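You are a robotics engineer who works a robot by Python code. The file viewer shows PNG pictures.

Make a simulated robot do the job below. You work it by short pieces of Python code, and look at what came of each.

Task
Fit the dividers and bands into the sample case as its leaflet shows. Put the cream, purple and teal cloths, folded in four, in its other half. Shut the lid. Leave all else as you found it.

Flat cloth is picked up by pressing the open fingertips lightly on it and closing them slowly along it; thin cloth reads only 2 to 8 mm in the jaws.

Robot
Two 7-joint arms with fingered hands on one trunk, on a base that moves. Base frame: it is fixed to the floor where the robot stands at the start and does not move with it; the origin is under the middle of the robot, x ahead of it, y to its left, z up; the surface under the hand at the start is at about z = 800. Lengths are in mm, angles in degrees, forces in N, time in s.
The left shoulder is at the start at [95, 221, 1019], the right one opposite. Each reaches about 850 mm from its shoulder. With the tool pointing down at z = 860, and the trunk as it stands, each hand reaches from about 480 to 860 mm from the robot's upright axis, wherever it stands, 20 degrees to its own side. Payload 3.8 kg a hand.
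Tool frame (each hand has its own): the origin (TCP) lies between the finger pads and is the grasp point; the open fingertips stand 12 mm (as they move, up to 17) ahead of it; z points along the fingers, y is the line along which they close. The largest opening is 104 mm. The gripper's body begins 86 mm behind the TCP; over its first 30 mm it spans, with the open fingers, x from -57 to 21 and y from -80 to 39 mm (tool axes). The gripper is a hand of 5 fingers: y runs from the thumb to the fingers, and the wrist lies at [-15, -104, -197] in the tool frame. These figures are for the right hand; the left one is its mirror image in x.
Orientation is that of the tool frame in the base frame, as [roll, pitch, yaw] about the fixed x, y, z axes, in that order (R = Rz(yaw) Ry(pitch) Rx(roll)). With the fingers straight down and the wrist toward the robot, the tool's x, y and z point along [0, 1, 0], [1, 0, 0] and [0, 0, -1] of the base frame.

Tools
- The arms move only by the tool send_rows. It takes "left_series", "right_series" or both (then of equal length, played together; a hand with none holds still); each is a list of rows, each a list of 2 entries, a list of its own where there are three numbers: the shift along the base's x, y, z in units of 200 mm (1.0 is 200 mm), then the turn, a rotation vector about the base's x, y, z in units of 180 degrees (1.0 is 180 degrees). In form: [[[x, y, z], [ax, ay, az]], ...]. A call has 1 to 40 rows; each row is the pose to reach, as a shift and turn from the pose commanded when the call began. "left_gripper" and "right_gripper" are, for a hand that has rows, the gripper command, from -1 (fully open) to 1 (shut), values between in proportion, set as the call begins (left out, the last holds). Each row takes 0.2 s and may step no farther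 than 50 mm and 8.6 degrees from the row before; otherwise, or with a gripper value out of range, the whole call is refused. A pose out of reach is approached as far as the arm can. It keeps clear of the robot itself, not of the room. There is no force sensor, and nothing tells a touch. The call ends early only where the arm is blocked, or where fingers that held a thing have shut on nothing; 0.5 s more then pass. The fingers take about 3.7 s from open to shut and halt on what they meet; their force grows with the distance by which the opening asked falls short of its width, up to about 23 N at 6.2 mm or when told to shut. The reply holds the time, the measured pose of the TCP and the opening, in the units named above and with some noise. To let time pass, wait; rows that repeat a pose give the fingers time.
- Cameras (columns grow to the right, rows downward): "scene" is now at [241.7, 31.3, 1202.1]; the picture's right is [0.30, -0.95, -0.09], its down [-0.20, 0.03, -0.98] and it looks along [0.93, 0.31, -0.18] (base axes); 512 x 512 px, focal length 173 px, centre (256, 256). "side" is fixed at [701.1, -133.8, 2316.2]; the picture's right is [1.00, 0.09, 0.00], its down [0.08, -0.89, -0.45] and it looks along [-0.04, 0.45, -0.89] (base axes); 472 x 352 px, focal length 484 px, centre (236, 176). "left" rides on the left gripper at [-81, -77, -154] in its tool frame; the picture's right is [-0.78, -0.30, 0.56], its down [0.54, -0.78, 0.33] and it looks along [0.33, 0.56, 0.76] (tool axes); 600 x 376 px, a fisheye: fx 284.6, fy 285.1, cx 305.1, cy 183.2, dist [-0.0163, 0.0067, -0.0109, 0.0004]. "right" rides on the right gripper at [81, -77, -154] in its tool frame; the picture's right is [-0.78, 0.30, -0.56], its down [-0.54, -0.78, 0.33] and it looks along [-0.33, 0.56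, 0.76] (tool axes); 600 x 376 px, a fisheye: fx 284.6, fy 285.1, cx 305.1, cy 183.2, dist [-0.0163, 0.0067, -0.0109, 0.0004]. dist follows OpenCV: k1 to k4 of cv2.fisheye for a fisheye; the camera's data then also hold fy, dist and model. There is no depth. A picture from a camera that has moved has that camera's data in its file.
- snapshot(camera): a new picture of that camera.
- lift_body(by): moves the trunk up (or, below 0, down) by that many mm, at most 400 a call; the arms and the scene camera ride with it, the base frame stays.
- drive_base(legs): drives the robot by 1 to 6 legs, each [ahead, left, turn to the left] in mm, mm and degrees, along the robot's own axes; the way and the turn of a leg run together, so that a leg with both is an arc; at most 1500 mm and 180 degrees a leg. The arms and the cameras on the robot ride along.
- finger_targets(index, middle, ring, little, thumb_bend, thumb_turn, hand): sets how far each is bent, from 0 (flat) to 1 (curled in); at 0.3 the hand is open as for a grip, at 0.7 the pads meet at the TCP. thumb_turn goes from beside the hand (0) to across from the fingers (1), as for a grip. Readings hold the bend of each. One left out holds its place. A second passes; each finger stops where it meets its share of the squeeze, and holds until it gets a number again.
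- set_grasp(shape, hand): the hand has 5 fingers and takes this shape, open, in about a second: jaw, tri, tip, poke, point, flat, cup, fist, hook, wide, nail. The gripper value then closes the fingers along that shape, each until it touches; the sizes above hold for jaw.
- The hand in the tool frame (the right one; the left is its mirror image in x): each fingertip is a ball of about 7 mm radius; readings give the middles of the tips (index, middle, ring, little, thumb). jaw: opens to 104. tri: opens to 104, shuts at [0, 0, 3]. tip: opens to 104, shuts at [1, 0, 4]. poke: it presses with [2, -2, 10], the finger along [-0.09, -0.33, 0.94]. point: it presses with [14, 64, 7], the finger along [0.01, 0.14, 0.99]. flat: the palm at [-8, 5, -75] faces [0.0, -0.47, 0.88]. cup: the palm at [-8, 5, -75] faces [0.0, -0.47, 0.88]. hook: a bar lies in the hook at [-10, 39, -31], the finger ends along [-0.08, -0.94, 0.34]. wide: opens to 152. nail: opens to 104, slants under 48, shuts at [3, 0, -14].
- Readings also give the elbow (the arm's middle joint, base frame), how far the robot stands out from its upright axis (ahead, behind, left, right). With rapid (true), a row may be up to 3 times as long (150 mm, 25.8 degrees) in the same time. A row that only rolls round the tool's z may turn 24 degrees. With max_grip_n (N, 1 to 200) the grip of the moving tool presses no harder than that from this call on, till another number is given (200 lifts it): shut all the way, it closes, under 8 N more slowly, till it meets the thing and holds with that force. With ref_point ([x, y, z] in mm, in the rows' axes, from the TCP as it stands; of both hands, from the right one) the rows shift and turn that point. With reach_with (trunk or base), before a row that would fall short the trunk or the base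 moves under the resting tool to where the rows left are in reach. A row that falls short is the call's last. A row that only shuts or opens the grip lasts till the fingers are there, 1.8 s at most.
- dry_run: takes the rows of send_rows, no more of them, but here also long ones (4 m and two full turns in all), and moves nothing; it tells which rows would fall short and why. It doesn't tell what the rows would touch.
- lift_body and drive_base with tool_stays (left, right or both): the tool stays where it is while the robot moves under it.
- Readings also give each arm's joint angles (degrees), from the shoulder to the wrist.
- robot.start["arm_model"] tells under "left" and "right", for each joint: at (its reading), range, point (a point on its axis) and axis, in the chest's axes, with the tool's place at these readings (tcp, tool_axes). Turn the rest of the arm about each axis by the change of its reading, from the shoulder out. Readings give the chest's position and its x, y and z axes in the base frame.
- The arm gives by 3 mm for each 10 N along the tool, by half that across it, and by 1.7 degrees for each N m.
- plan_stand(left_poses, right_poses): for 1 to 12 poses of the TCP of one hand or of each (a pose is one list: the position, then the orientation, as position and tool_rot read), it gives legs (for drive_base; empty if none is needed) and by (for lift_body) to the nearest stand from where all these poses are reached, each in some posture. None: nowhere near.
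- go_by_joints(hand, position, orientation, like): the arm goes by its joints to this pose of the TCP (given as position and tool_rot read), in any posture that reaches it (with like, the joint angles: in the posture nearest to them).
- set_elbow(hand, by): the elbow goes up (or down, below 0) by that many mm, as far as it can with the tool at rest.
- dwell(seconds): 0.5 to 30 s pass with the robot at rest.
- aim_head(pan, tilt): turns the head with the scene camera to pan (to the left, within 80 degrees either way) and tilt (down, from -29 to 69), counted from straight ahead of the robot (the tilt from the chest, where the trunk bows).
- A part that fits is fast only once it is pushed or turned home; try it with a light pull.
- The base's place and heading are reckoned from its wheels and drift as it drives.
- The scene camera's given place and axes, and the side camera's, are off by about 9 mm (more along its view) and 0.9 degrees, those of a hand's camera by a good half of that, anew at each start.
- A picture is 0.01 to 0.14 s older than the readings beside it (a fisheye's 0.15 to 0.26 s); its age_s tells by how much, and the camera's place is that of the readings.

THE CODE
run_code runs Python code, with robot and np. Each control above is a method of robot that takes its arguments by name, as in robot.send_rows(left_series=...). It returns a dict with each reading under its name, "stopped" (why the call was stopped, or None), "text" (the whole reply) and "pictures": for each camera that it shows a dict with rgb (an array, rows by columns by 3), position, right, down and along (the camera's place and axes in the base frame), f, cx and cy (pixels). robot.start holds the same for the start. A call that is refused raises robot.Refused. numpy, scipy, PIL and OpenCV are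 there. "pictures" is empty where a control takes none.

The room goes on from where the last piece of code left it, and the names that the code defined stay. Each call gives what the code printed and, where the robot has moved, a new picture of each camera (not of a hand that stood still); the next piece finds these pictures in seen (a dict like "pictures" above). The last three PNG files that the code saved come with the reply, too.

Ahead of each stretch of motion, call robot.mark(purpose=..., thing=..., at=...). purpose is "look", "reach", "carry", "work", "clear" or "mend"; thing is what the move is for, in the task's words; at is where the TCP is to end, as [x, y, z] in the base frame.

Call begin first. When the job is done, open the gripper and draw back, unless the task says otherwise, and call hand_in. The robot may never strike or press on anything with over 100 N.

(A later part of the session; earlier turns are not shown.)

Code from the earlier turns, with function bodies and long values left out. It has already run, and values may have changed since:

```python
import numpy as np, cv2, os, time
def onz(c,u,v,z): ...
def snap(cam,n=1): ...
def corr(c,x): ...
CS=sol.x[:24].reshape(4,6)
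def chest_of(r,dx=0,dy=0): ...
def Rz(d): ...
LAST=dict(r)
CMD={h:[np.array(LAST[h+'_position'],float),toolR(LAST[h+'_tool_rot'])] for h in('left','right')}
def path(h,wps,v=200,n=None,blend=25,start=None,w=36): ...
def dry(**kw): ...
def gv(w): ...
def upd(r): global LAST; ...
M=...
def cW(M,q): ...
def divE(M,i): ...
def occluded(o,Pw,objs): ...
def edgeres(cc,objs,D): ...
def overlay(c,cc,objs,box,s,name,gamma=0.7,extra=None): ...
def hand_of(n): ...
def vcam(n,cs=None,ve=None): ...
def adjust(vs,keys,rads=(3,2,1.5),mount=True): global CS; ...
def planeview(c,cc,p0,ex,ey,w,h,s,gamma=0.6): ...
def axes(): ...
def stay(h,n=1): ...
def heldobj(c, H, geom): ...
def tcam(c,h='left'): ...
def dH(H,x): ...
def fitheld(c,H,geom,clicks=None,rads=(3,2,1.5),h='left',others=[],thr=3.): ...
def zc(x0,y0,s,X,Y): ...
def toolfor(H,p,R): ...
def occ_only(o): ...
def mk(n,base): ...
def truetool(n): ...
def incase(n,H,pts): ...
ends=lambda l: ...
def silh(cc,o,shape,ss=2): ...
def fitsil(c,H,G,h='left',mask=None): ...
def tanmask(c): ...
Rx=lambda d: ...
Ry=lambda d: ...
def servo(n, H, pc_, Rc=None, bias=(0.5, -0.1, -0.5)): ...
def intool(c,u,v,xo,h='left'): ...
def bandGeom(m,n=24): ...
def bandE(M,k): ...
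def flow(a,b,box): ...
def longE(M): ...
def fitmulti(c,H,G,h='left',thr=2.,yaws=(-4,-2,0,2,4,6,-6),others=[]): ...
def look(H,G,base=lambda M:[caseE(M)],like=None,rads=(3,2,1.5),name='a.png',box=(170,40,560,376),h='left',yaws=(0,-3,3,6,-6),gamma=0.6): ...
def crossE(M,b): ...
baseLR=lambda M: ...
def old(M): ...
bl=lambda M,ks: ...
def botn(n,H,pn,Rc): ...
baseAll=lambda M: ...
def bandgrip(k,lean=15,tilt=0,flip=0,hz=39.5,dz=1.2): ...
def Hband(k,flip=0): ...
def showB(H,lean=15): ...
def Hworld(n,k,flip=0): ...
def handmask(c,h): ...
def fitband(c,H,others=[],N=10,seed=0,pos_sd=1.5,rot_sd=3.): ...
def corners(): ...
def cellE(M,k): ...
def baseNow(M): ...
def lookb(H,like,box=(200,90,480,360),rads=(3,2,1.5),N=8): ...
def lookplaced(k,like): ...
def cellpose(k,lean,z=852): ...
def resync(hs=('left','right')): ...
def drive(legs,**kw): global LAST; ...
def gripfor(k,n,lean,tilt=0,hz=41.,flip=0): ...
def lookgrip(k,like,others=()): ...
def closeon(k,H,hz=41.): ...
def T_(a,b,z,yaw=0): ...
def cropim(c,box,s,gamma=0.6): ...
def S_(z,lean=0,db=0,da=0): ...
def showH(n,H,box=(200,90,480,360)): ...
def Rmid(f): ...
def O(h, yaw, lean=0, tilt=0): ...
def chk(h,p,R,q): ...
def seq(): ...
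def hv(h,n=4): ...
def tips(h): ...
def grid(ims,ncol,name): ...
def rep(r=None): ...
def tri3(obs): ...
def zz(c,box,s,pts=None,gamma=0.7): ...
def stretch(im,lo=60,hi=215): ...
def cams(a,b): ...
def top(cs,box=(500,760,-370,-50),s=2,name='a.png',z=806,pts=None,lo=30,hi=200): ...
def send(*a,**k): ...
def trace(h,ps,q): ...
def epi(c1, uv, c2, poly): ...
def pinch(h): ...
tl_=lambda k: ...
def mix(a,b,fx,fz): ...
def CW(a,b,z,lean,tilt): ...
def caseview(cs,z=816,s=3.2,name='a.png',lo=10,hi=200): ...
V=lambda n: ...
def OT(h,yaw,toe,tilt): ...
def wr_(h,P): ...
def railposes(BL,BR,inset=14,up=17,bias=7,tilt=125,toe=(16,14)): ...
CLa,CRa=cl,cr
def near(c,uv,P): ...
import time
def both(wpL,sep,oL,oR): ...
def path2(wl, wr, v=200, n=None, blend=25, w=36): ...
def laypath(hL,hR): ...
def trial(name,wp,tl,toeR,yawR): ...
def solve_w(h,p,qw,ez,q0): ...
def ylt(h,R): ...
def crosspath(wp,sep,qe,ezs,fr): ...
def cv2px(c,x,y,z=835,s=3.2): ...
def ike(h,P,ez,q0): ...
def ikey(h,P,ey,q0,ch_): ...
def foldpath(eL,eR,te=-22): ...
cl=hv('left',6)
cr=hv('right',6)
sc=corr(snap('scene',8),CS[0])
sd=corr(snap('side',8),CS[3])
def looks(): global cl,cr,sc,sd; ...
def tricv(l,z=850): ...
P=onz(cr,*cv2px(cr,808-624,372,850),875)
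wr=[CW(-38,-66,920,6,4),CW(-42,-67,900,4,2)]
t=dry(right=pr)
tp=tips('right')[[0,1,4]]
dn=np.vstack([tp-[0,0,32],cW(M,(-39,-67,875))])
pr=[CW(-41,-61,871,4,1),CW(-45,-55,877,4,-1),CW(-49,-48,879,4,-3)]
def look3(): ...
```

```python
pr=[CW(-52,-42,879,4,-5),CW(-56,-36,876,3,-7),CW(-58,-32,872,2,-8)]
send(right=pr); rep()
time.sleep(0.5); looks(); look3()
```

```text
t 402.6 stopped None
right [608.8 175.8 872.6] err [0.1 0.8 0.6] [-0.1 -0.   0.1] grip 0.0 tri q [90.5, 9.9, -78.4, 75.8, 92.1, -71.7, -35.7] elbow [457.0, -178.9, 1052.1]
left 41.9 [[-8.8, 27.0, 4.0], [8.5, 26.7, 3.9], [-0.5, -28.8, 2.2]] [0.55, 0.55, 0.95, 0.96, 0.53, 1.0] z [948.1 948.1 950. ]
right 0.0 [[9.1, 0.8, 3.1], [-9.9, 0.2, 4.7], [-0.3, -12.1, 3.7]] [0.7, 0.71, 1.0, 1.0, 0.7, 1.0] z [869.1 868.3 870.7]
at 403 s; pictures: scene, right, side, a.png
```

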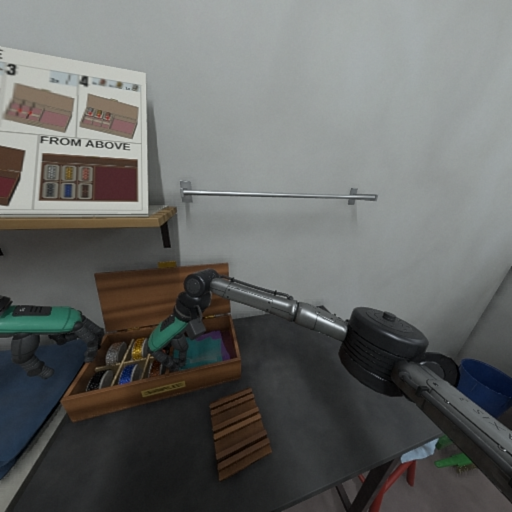

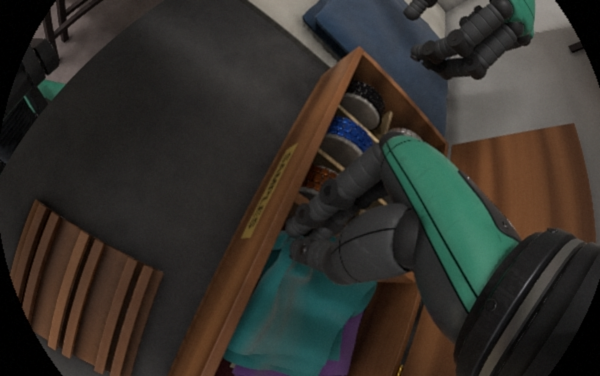

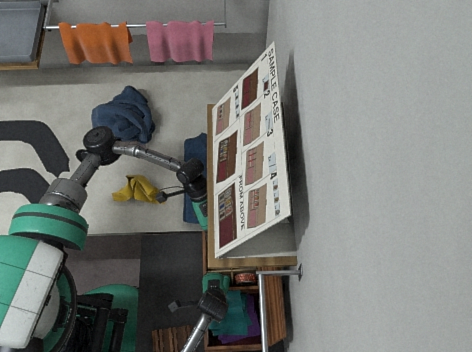

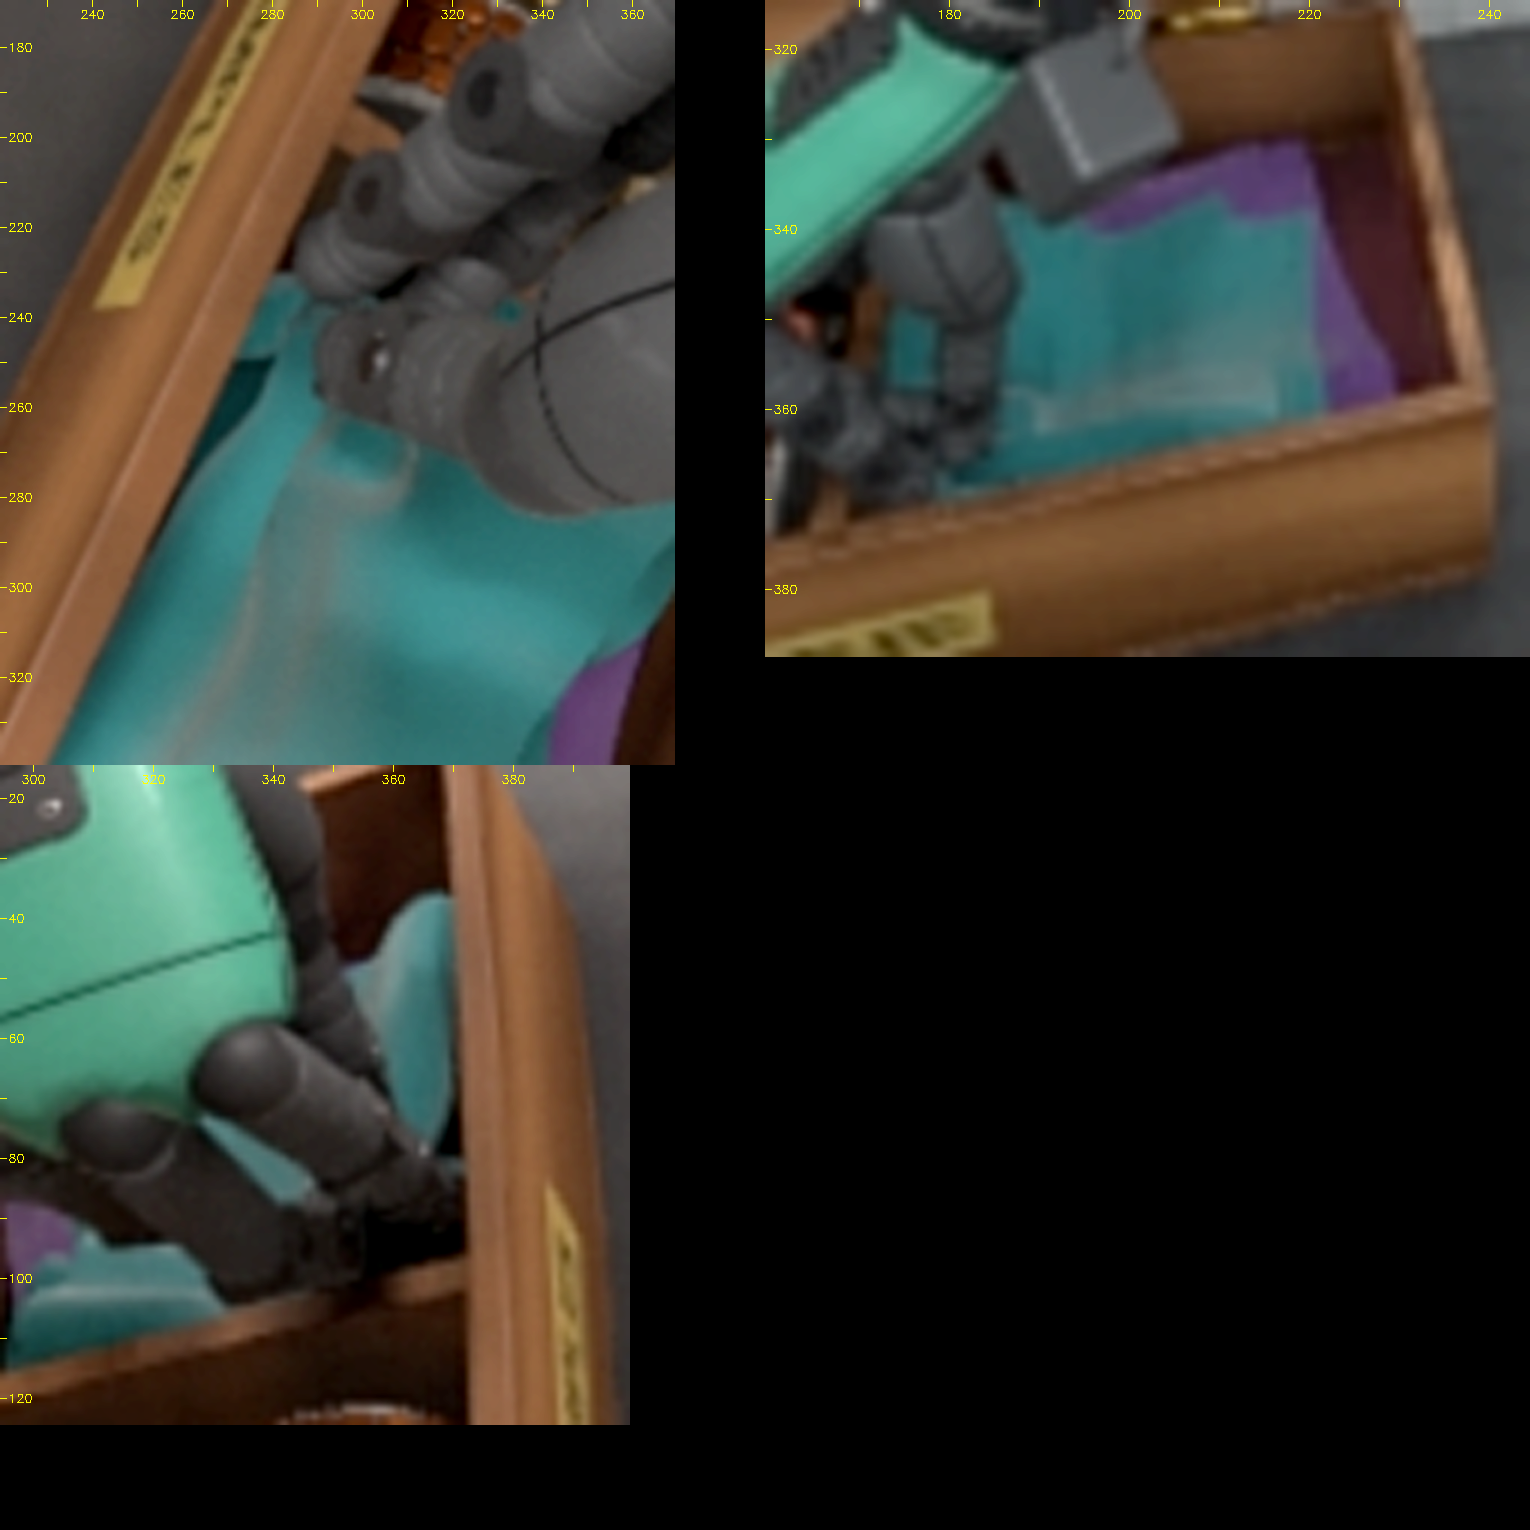

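```python
send(right=[CW(-57,-34,868,2,-2),CW(-56,-36,862,2,4),CW(-56,-36,858,2,7)],quiet=True)
robot.mark(purpose='clear',thing='teal cloth',at=[float(x) for x in cW(M,(-45,-150,950))])
upd(robot.finger_targets(thumb_bend=0.54,hand='right'))
wr=[CW(-56,-36,872,2,7),CW(-54,-42,905,4,7),(cW(M,(-45,-150,950)),O('right',80,10,12))]
pr=path('right',wr,v=140,blend=10); t=dry(right=pr); assert t.startswith('every'),t
send(right=pr); rep()
time.sleep(0.6); looks()
caseview((cl,cr,sc,sd),z=850,name='b.png')
```

```text
t 407.0 stopped None
right [636.8  59.9 950.3] err [-0.4  0.1  0.3] [-0.  -0.1 -0.1] grip 11.2 fingers q [83.2, 40.9, -64.6, 102.3, 92.3, -57.4, -29.8] elbow [397.9, -328.1, 1039.0]
left 41.9 [[-8.8, 27.0, 4.0], [8.5, 26.7, 3.9], [-0.5, -28.8, 2.2]] [0.55, 0.55, 0.95, 0.96, 0.53, 1.0] z [948.1 948.1 950. ]
right 11.2 [[6.8, -6.4, 0.9], [-9.5, -7.7, 0.2], [-3.0, -29.6, 3.7]] [0.73, 0.74, 1.0, 1.0, 0.58, 1.0] z [946.9 950.2 941.2]
at 407 s; pictures: scene, right, side, a.png, b.png
```

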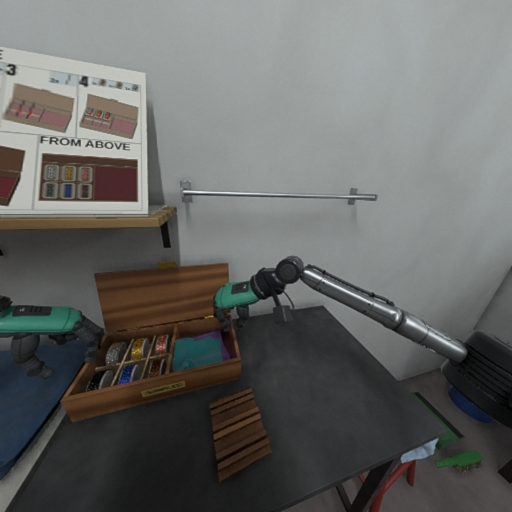

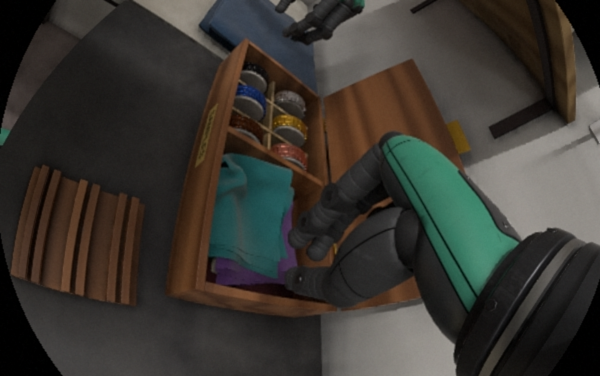

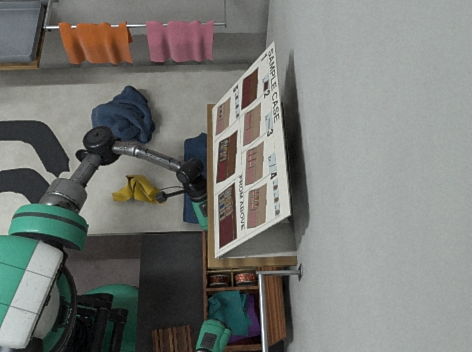

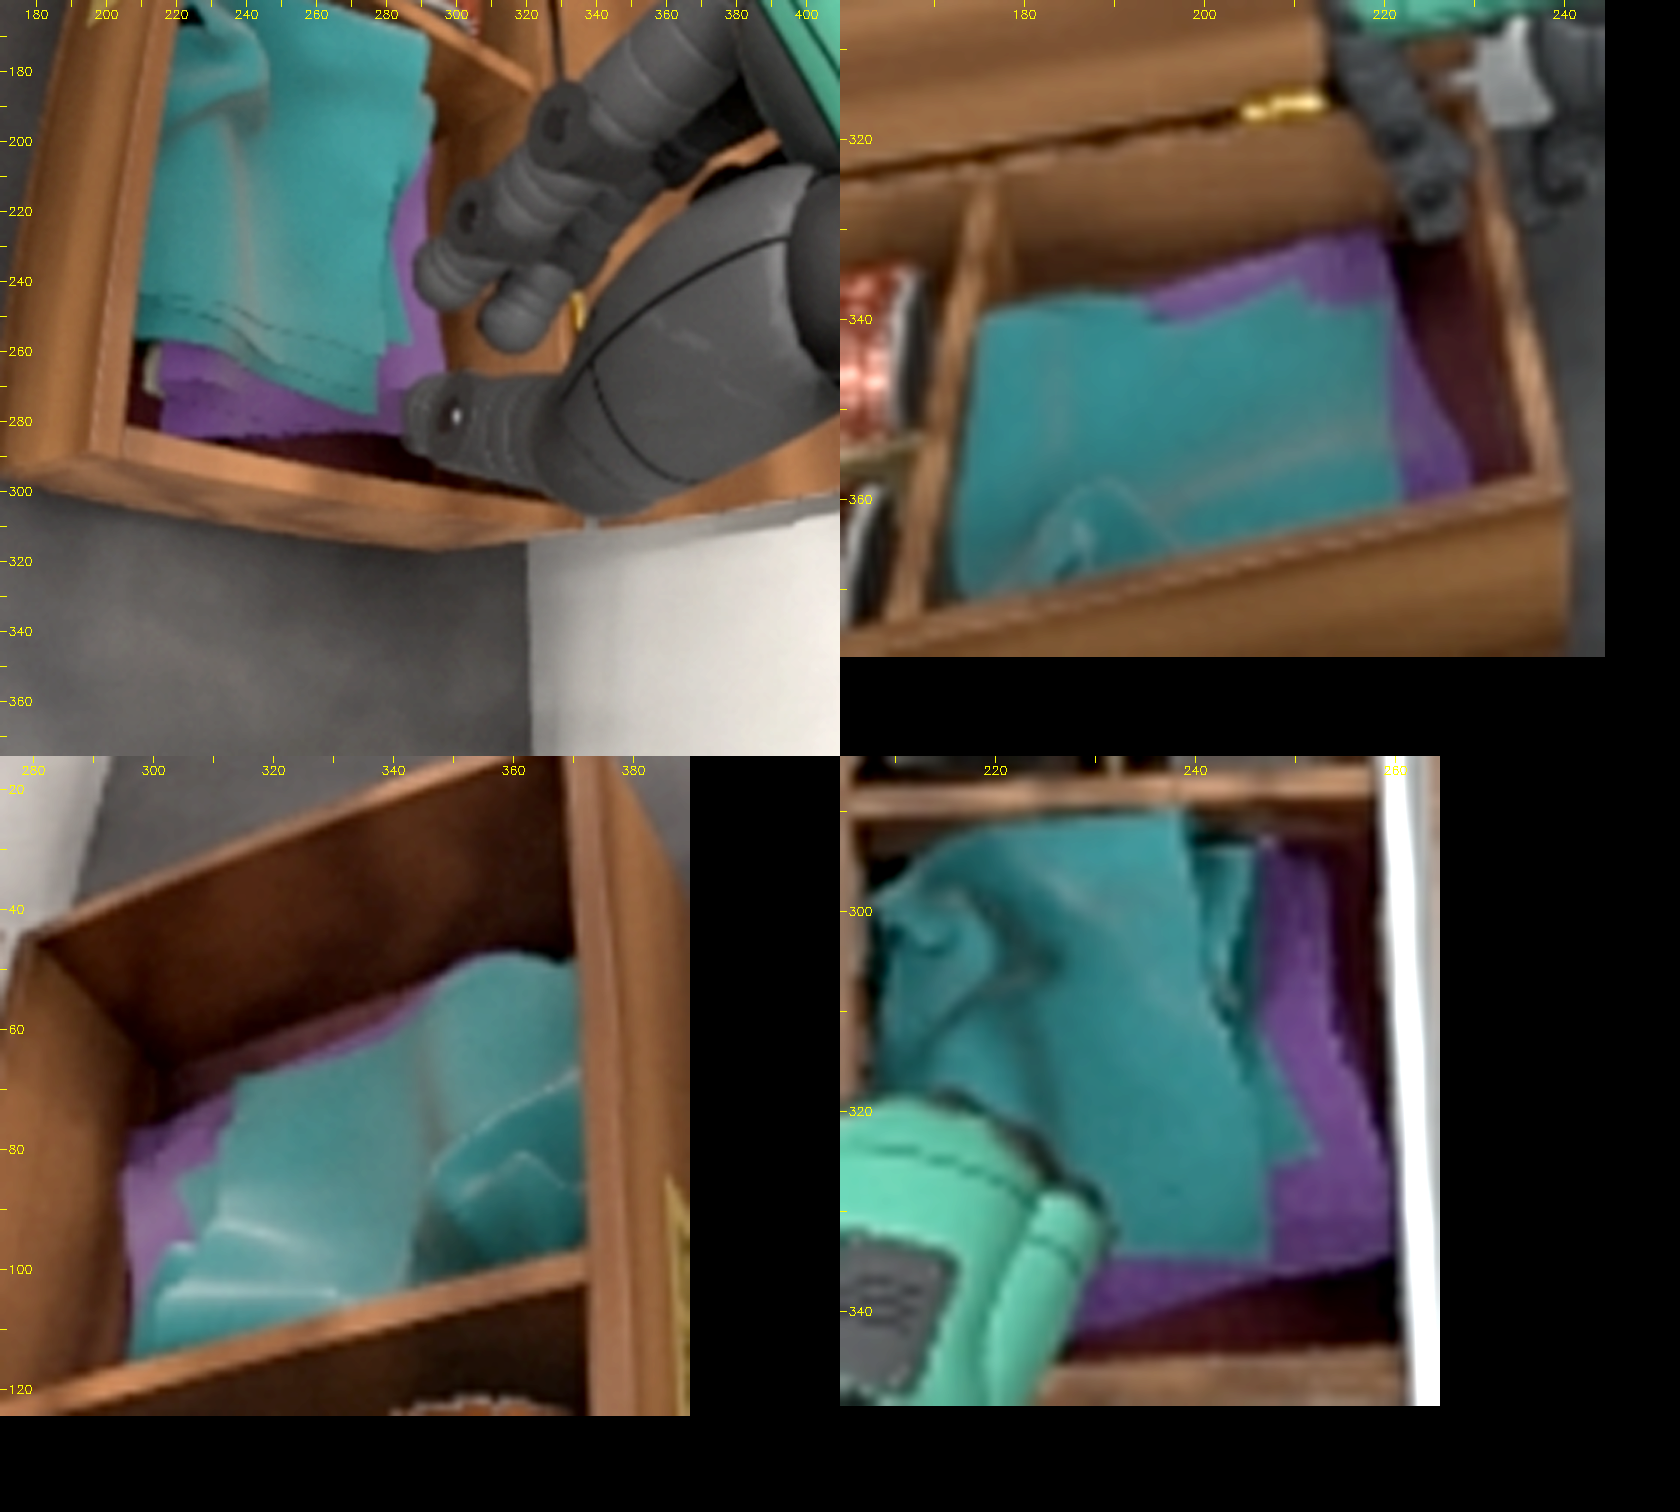

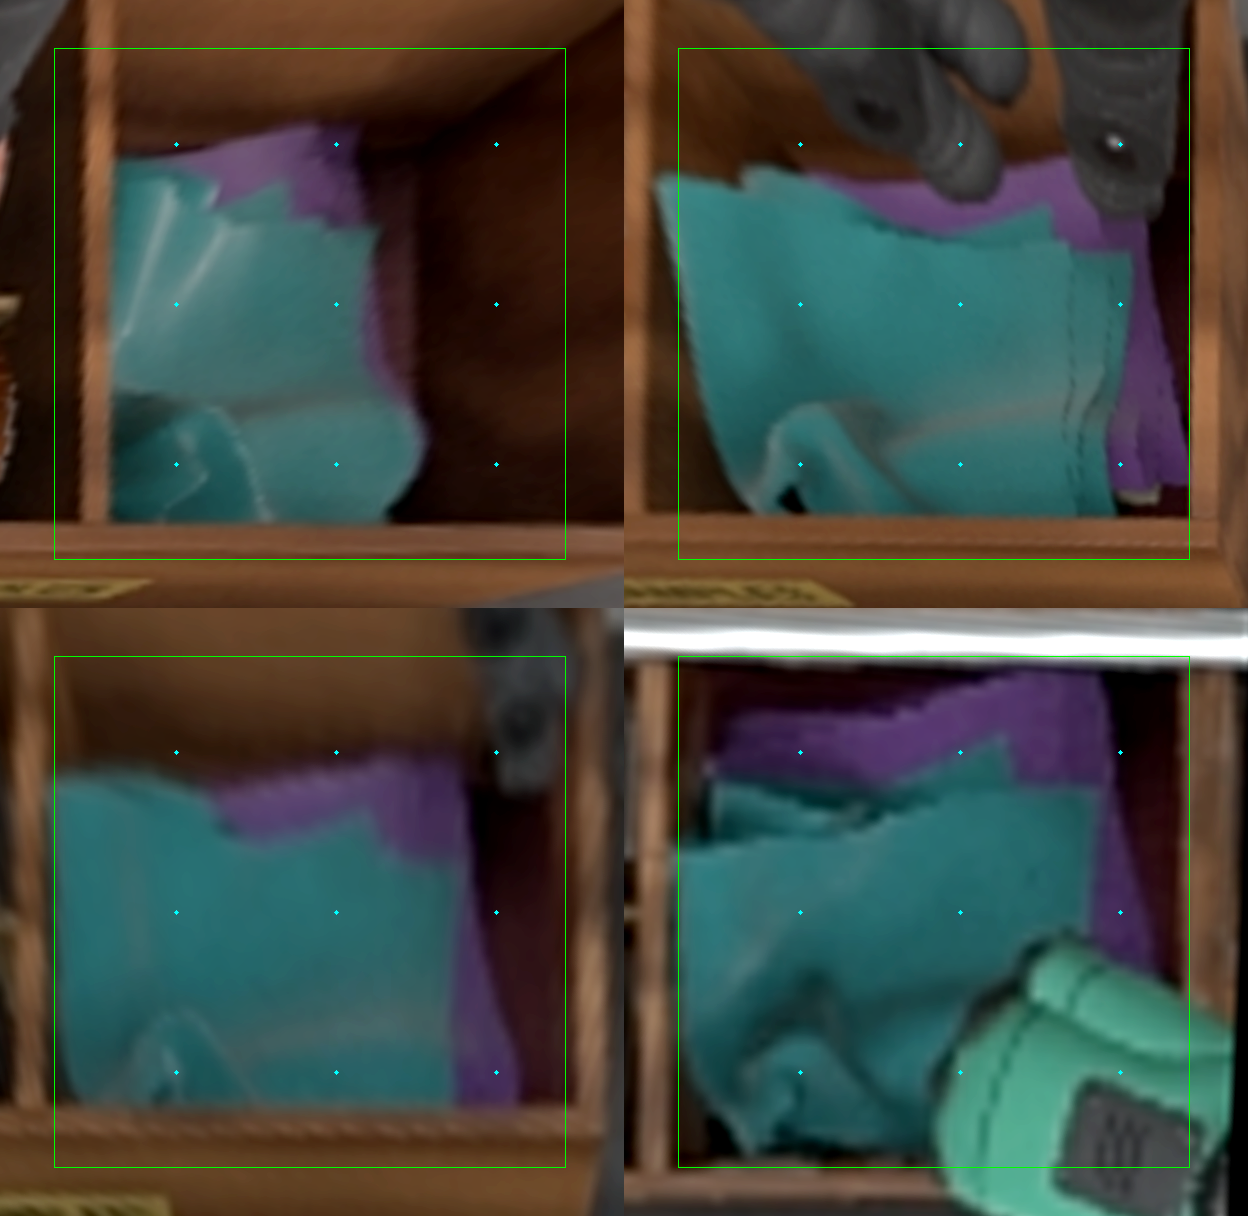

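```python
print('pucker',tricv([(cl,205,408),(cr,815-624,403),(sc,183,1010-608),(sd,805-624,1035-608)]))
print('crest back',tricv([(cr,660-624,177),(sc,52,778-608),(sd,672-624,850-608)]))
print('roll right',tricv([(cl,425,440),(cr,1072-624,470),(sd,1050-624,1060-608)]))
sc=corr(snap('scene',16),CS[0])
grid([zz(sc,(30,145,150,210),7),zz(sc,(75,325,185,400),7),zz(cr,(225,50,325,180),5),zz(cl,(255,115,400,290),4)],2,'a.png')
grid([zz(cl,(100,40,170,105),9,gamma=0.6),zz(cr,(430,105,490,170),9,gamma=0.6),zz(sc,(145,250,190,280),14,gamma=0.6),zz(CLa,(200,305,280,360),8,gamma=0.6)],2,'b.png')
```

```text
pucker (array([-36., -54., 855.]), [0.3, 3.6, 0.6, 1.1])
crest back (array([ 22., -17., 867.]), [4.1, 0.6, 1.5])
roll right (array([ -45., -130.,  846.]), [3.0, 4.5, 1.0])
at 407 s; pictures: a.png, b.png
```

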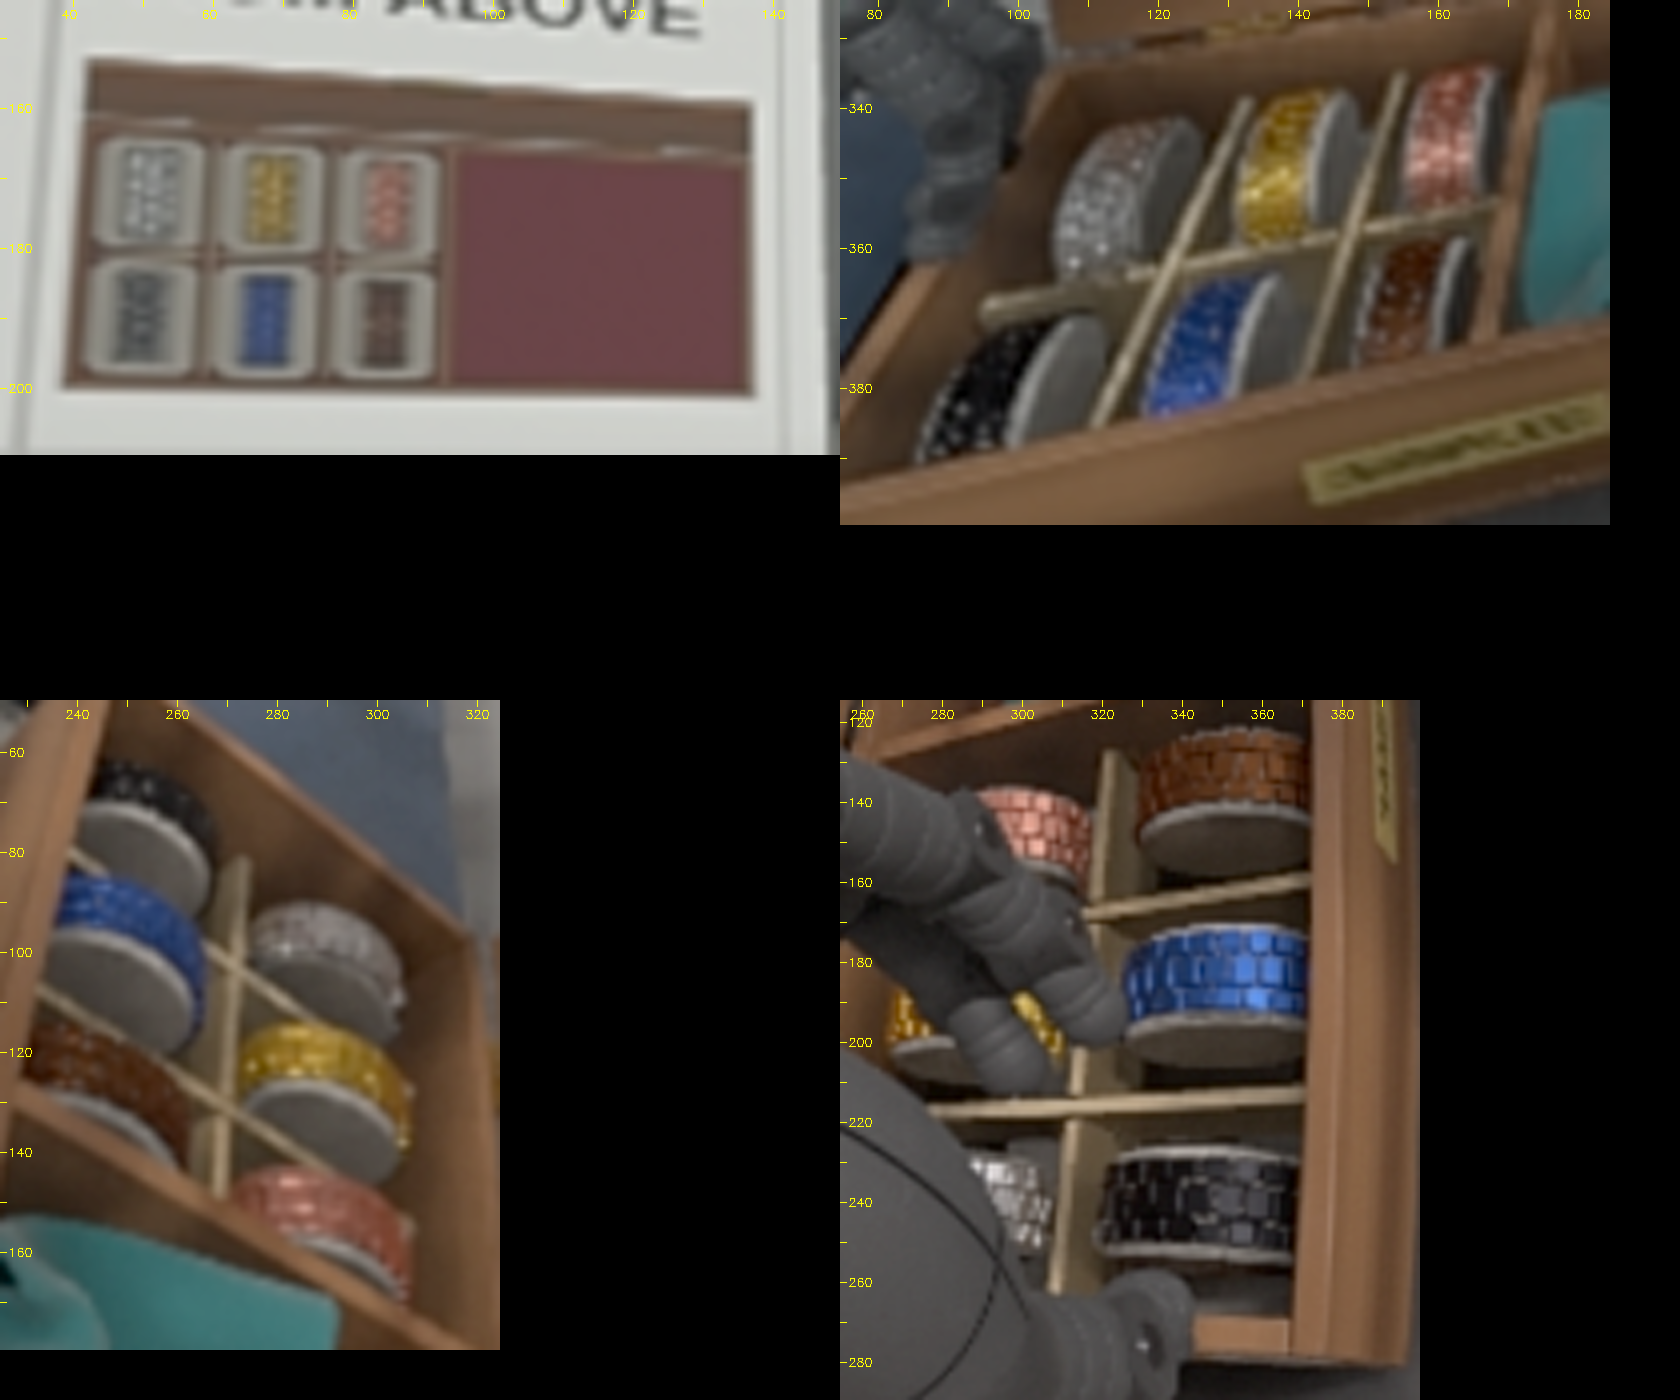

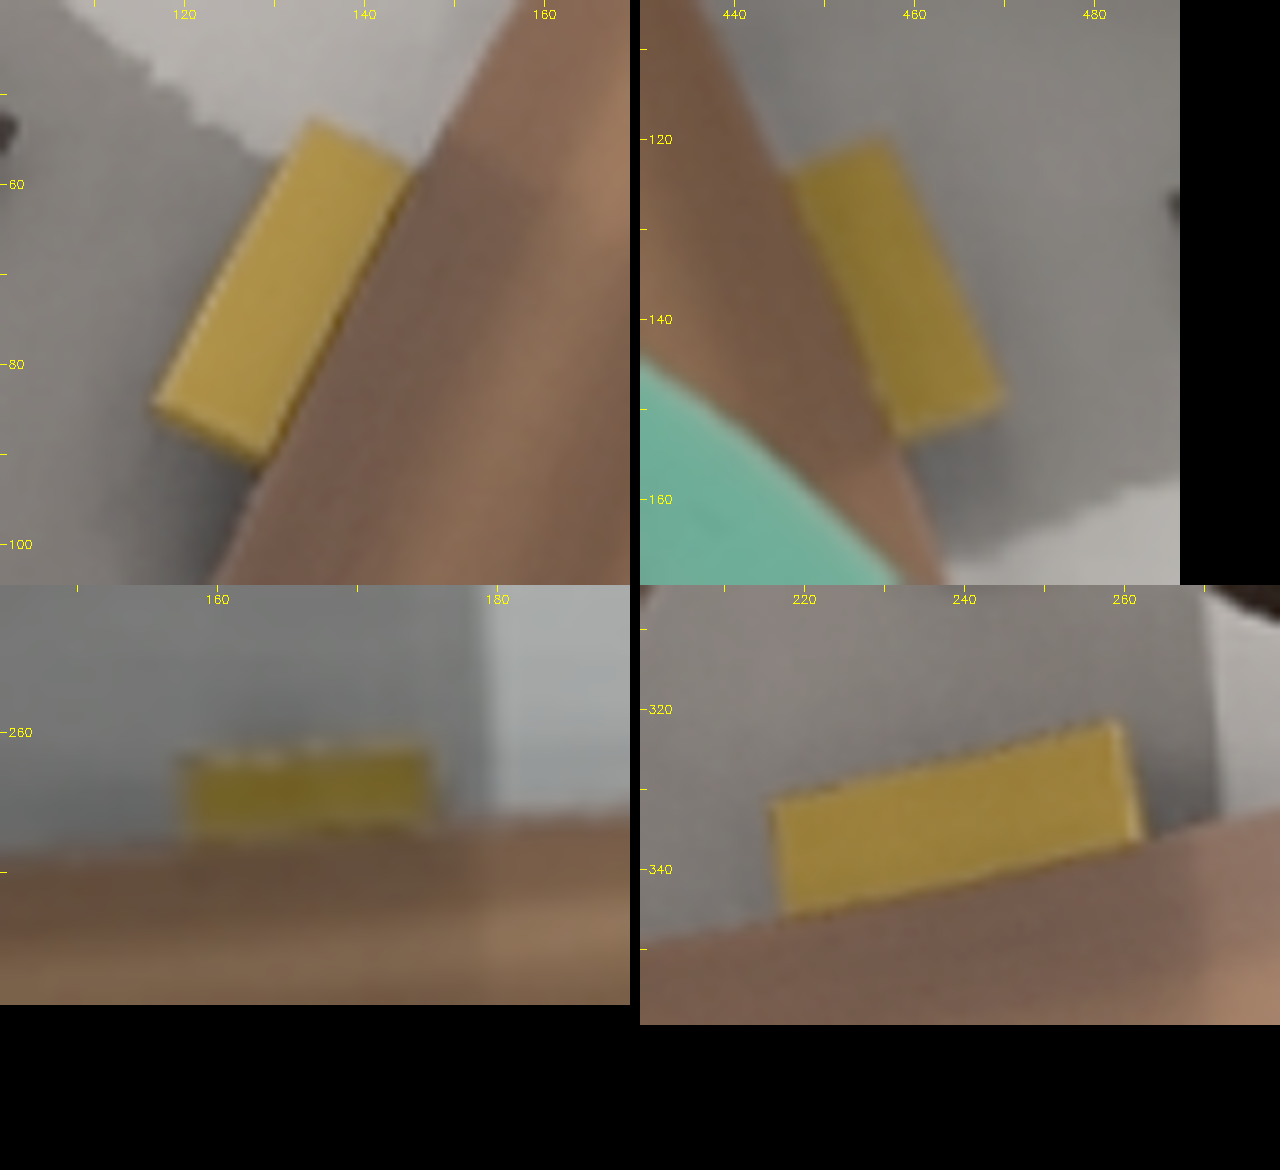

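```python
loc=lambda P: (Rz(M['cth']).T@(np.array(P)-[M['cx'],M['cy'],0])).round(1)
T={'tl':[(cl,116.5,84.5),(cr,457,118.7),(sc,157,262)],'tr':[(cl,134.5,52.5),(cr,470.5,149),(sc,175.5,260.8)],'bl':[(cl,129.3,90.5),(cr,445.8,123.8),(sc,157.7,268)],'br':[(cl,145.5,58.3),(cr,458,153.7),(sc,175.7,266.5)]}
for k,o in T.items():
    P,e=tri3(o); print(k,loc(P),e,loc(tri3([o[0],o[2]])[0]),loc(tri3([o[1],o[2]])[0]))
grid([zz(sc,(85,215,245,330),5,gamma=0.6),zz(cr,(390,40,590,220),4,gamma=0.6),zz(cl,(0,0,220,230),3.3,gamma=0.6),zz(sd,(240,255,310,352),7,gamma=0.6)],2,'a.png')
```

```text
tl [ 132.8   21.  1064.3] [2.7, 2.2, 1.1] [ 127.    22.5 1066.9] [ 140.4   25.3 1061. ]
tr [ 133.2  -29.3 1063.6] [2.3, 2.6, 1.2] [ 127.1  -26.8 1066.2] [ 142.5  -25.3 1060.2]
bl [ 130.4   20.7 1046.7] [2.7, 2.3, 1.4] [ 123.6   22.7 1049.6] [ 138.8   25.6 1042.9]
br [ 130.3  -28.8 1046.6] [2.7, 3.1, 1.5] [ 123.1  -25.8 1049.9] [ 141.5  -23.9 1042. ]
at 407 s; pictures: a.png
```

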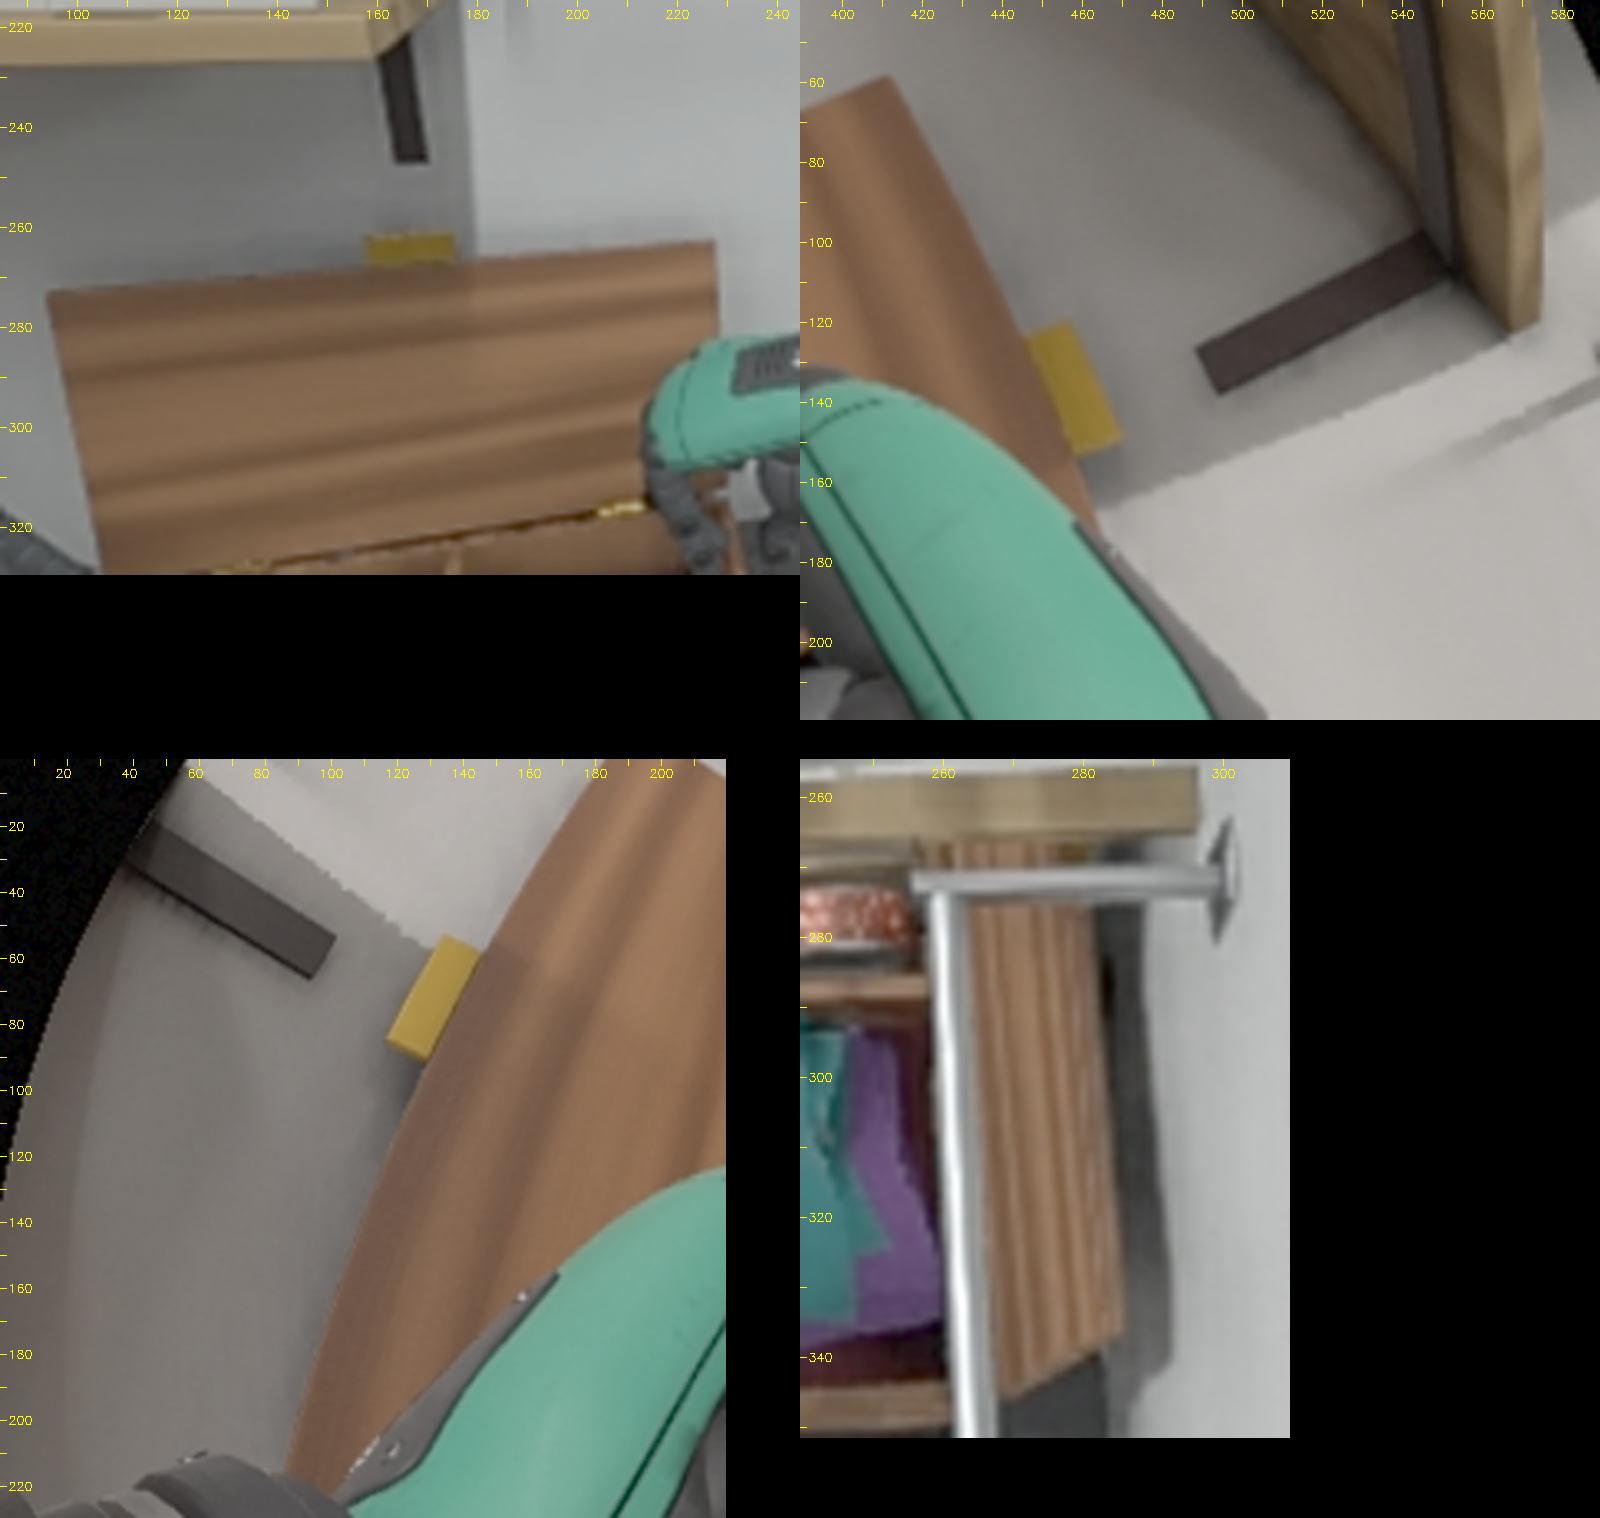

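```python
for k,o in {'brL':[(cl,94,66.5),(cr,488.5,127),(sc,163.7,247)],'brR':[(cl,101.3,53.5),(cr,494.5,138.5),(sc,170.3,246.8)],'lidL':[(cr,411.5,58),(sc,94,273)],'lidR':[(sc,227.5,262.7),(sd,283.3,337.7)]}.items():
    P,e=tri3(o); print(k,loc(P),e)
print('lid outer corner (side)',loc(onz(sd,285.8,336.5,1044)),loc(onz(sd,283.3,337.7,1047)))
print('shelf front',loc([610,168,1202]),loc([595,290,1202]))
print(CMD['left'][0],loc(CMD['left'][0]),loc(CMD['right'][0]))
```

```text
brL [ 156.9    2.6 1100.4] [2.2, 2.4, 0.9]
brR [ 155.8  -17.  1100.6] [2.5, 3.0, 1.3]
lidL [ 136.5  183.  1042.4] [0.2, 0.1]
lidR [ 123.  -181.3 1046.7] [0.4, 0.6]
lid outer corner (side) [ 129.6 -179.7 1044. ] [ 122.7 -182.7 1047. ]
shelf front [ -57.6  -39.1 1202. ] [ -56.2   83.8 1202. ]
[574.2 355.6 952.3] [-68.1 151.6 952.3] [ -45. -150.  950.]
at 407 s; pictures: none, as the robot has not moved
```

```python
HG=np.array([88.,875.]); yc=M['cth']
FT=np.array([0,21,4.]); TH=np.array([0,-21.5,3.])
def lidpt(th,r,n,b):
    t=np.radians(th); u_=np.array([-np.cos(t),np.sin(t)]); n_=np.array([np.sin(t),np.cos(t)]); q=HG+r*u_+n*n_; return np.array([q[0],b,q[1]])
def lidco(th,P):
    t=np.radians(th); d=np.array([P[0],P[2]])-HG; return round(d@[-np.cos(t),np.sin(t)],1),round(d@[np.sin(t),np.cos(t)],1),round(P[1],1)
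OFF=np.zeros(3)
def lidpose(th,r,n,b,tau,phi):
    R_=O('right',yc+phi,0,tau); return (cW(M,lidpt(th,r,n,b)+OFF)-R_@FT,R_)
ARC=[(102,167,21,-140,28,0),(97,167,15,-140,28,0),(85,166,15,-134,31,0),(70,164,15,-108,36,4),(55,161,15,-70,42,10),(42,159,15,-32,48,17),(31,159,15,-4,53,23),(20,167,15,2,57,28),(10,172,15,3,60,30),(0,171,15,4,62,30)]
ch=chest_of(LAST); q=np.array(LAST['right_joint angles'],float)
for w in ARC:
    P=lidpose(*w); lo=lambda v: loc(P[0]+P[1]@v)
    print(w[0],'tcp',loc(P[0]),'thumb',lidco(w[0],lo(TH)),'idx',lidco(w[0],lo(FT+[9,0,0])),'mid',lidco(w[0],lo(FT-[9,0,0])),'wrist',wr_('right',P).round(),'cam',lo([81,-77,-154]))
P0=lidpose(102,198,23,-140,28,0); S1=(cW(M,(55,-142,1040)),O('right',yc+8,0,28)); print(loc(P0[0]))
pr1=path('right',[(cW(M,(0,-150,1000)),O('right',45,4,22)),S1],v=180); pr2=path('right',[(cW(M,(92,-140,1064)),P0[1]),P0],v=120,start=S1,blend=12)
pr3=path('right',[lidpose(*w) for w in ARC],v=110,start=P0,blend=6)
print(len(pr1),len(pr2),len(pr3))
print(dry(right=pr1+pr2+[lidpose(*w) for w in ARC])[:420])
pl=path('left',[(np.array([500,385,965.]),CMD['left'][1]),(np.array([450,400,960.]),O('left',-55,0,0))],v=150); print(dry(left=pl)[:200])
```

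```text
102 tcp [ 122.8 -140.  1027.7] thumb (np.float64(140.4), np.float64(-12.2), np.float64(-140.0)) idx (np.float64(167.0), np.float64(21.0), np.float64(-131.0)) mid (np.float64(167.0), np.float64(21.0), np.float64(-149.0)) wrist [ 622.   53. 1153.] cam [ -17.4  -59.  1127.5]
97 tcp [ 102.8 -140.  1032.6] thumb (np.float64(143.5), np.float64(-20.4), np.float64(-140.0)) idx (np.float64(167.0), np.float64(15.0), np.float64(-131.0)) mid (np.float64(167.0), np.float64(15.0), np.float64(-149.0)) wrist [ 602.   50. 1158.] cam [ -37.5  -59.  1132.4]
85 tcp [  68.4 -134.  1034.3] thumb (np.float64(148.2), np.float64(-23.7), np.float64(-134.0)) idx (np.float64(166.0), np.float64(15.0), np.float64(-125.0)) mid (np.float64(166.0), np.float64(15.0), np.float64(-143.0)) wrist [ 561.   50. 1150.] cam [ -76.9  -53.  1126.6]
70 tcp [  26.7 -109.3 1025.1] thumb (np.float64(153.3), np.float64(-26.1), np.float64(-110.4)) idx (np.float64(164.2), np.float64(14.4), np.float64(-99.0)) mid (np.float64(163.8), np.float64(15.5), np.float64(-117.0)) wrist [ 510.   55. 1123.] cam [-131.4  -39.2 1104.5]
55 tcp [ -10.1  -73.2 1004.4] thumb (np.float64(156.5), np.float64(-26.9), np.float64(-75.6)) idx (np.float64(161.9), np.float64(13.7), np.float64(-61.1)) mid (np.float64(160.1), np.float64(16.3), np.float64(-78.9)) wrist [ 467.   63. 1081.] cam [-182.   -21.2 1067.3]
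42 tcp [-36.4 -37.  979.6] thumb (np.float64(159.0), np.float64(-26.6), np.float64(-40.5)) idx (np.float64(161.0), np.float64(13.2), np.float64(-23.4)) mid (np.float64(157.0), np.float64(16.7), np.float64(-40.6)) wrist [ 441.   69. 1034.] cam [-218.8   -8.  1025.4]
31 tcp [-55.1 -10.2 955.4] thumb (np.float64(162.6), np.float64(-26.1), np.float64(-14.3)) idx (np.float64(162.0), np.float64(13.1), np.float64(4.3)) mid (np.float64(155.9), np.float64(16.8), np.float64(-12.3)) wrist [427.  72. 991.] cam [-242.7   -1.8  986.6]
20 tcp [-76.9  -4.9 930.8] thumb (np.float64(174.9), np.float64(-25.2), np.float64(-9.3)) idx (np.float64(170.9), np.float64(13.6), np.float64(9.9)) mid (np.float64(163.1), np.float64(16.4), np.float64(-5.9)) wrist [415.  58. 951.] cam [-266.   -13.7  950.1]
10 tcp [-90.9  -4.  903.5] thumb (np.float64(184.5), np.float64(-24.1), np.float64(-8.1)) idx (np.float64(176.4), np.float64(14.2), np.float64(10.8)) mid (np.float64(167.6), np.float64(15.7), np.float64(-4.8)) wrist [405.  51. 912.] cam [-280.2  -19.8  913.8]
0 tcp [-94.6  -2.7 873.3] thumb (np.float64(189.0), np.float64(-22.1), np.float64(-6.4)) idx (np.float64(175.5), np.float64(15.0), np.float64(11.8)) mid (np.float64(166.5), np.float64(15.0), np.float64(-3.8)) wrist [401.  51. 874.] cam [-284.2  -18.6  877.6]
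[ 131.2 -140.  1057.6]
12 6 20
every row is in reach
right fingertips at the last pose, as now bent (base frame): [[563.0, 204.0, 868.0], [572.0, 190.0, 867.0], [537.0, 144.0, 901.0], [540.0, 131.0, 901.0], [562.0, 191.0, 845.0]]
every row is in reach
left fingertips at the last pose, as now bent (base frame): [[458.0, 373.0, 956.0], [473.0, 383.0, 956.0], [466.0, 420.0, 1015.0], [475.0, 427.0, 1022.0], [434.0, 423.0, 958.0]]
at 407 s; pictures: scene, side
```

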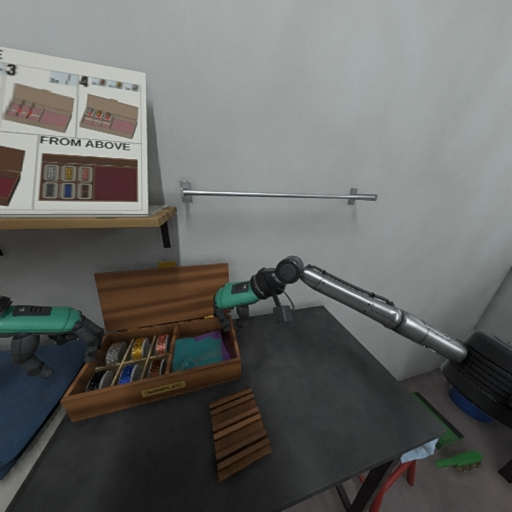

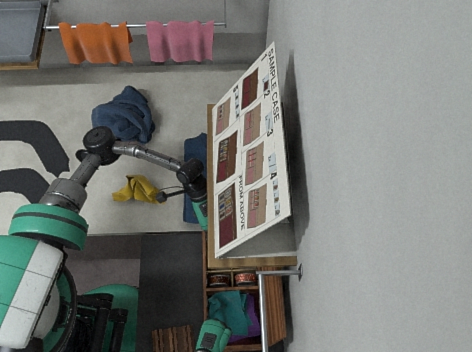

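```python
pl=path('left',[(np.array([500,385,965.]),CMD['left'][1]),(np.array([450,400,960.]),O('left',-55,0,0))],n=len(pr1))
robot.mark(purpose='reach',thing='lid',at=[float(x) for x in lidpose(*ARC[0])[0]])
send(left=pl,right=pr1,rg=gv(28)); rep()
time.sleep(0.4); C1=hv('right',6); sc=corr(snap('scene',8),CS[0])
tabm=np.array([cW(M,(131,b,z)) for b in(25,-25) for z in(1047,1064)]+[cW(M,(124,b,1047)) for b in(180,100,-60,-100,-140,-180)])
grid([zz(C1,(100,60,400,300),4,tabm,gamma=0.6)],1,'a.png')
```

```text
t 410.6 stopped None
left [449.9 399.7 959.8] err [-0.1 -0.3 -0.2] [-0.1  0.1  0. ] grip 42.0 tri q [55.9, 123.7, -46.8, 129.8, 140.5, -52.6, -55.2] elbow [82.0, 540.1, 1217.0]
right [ 735.5   81.6 1039.3] err [ 0.2  0.6 -0.7] [-0.3 -0.1 -0. ] grip 28.6 tri q [90.0, 27.6, -67.0, 102.6, 30.6, -70.6, 56.2] elbow [436.1, -268.0, 1059.0]
left 42.0 [[-8.8, 27.0, 4.0], [8.5, 26.7, 3.9], [-0.5, -28.8, 2.2]] [0.55, 0.55, 0.95, 0.96, 0.53, 1.0] z [955.8 955.9 957.6]
right 28.6 [[9.1, 21.1, 4.2], [-9.3, 21.4, 4.1], [-0.1, -21.2, 3.7]] [0.59, 0.6, 0.95, 0.96, 0.59, 1.0] z [1045.4 1045.8 1026.1]
at 411 s; pictures: scene, right, left, side, a.png
```

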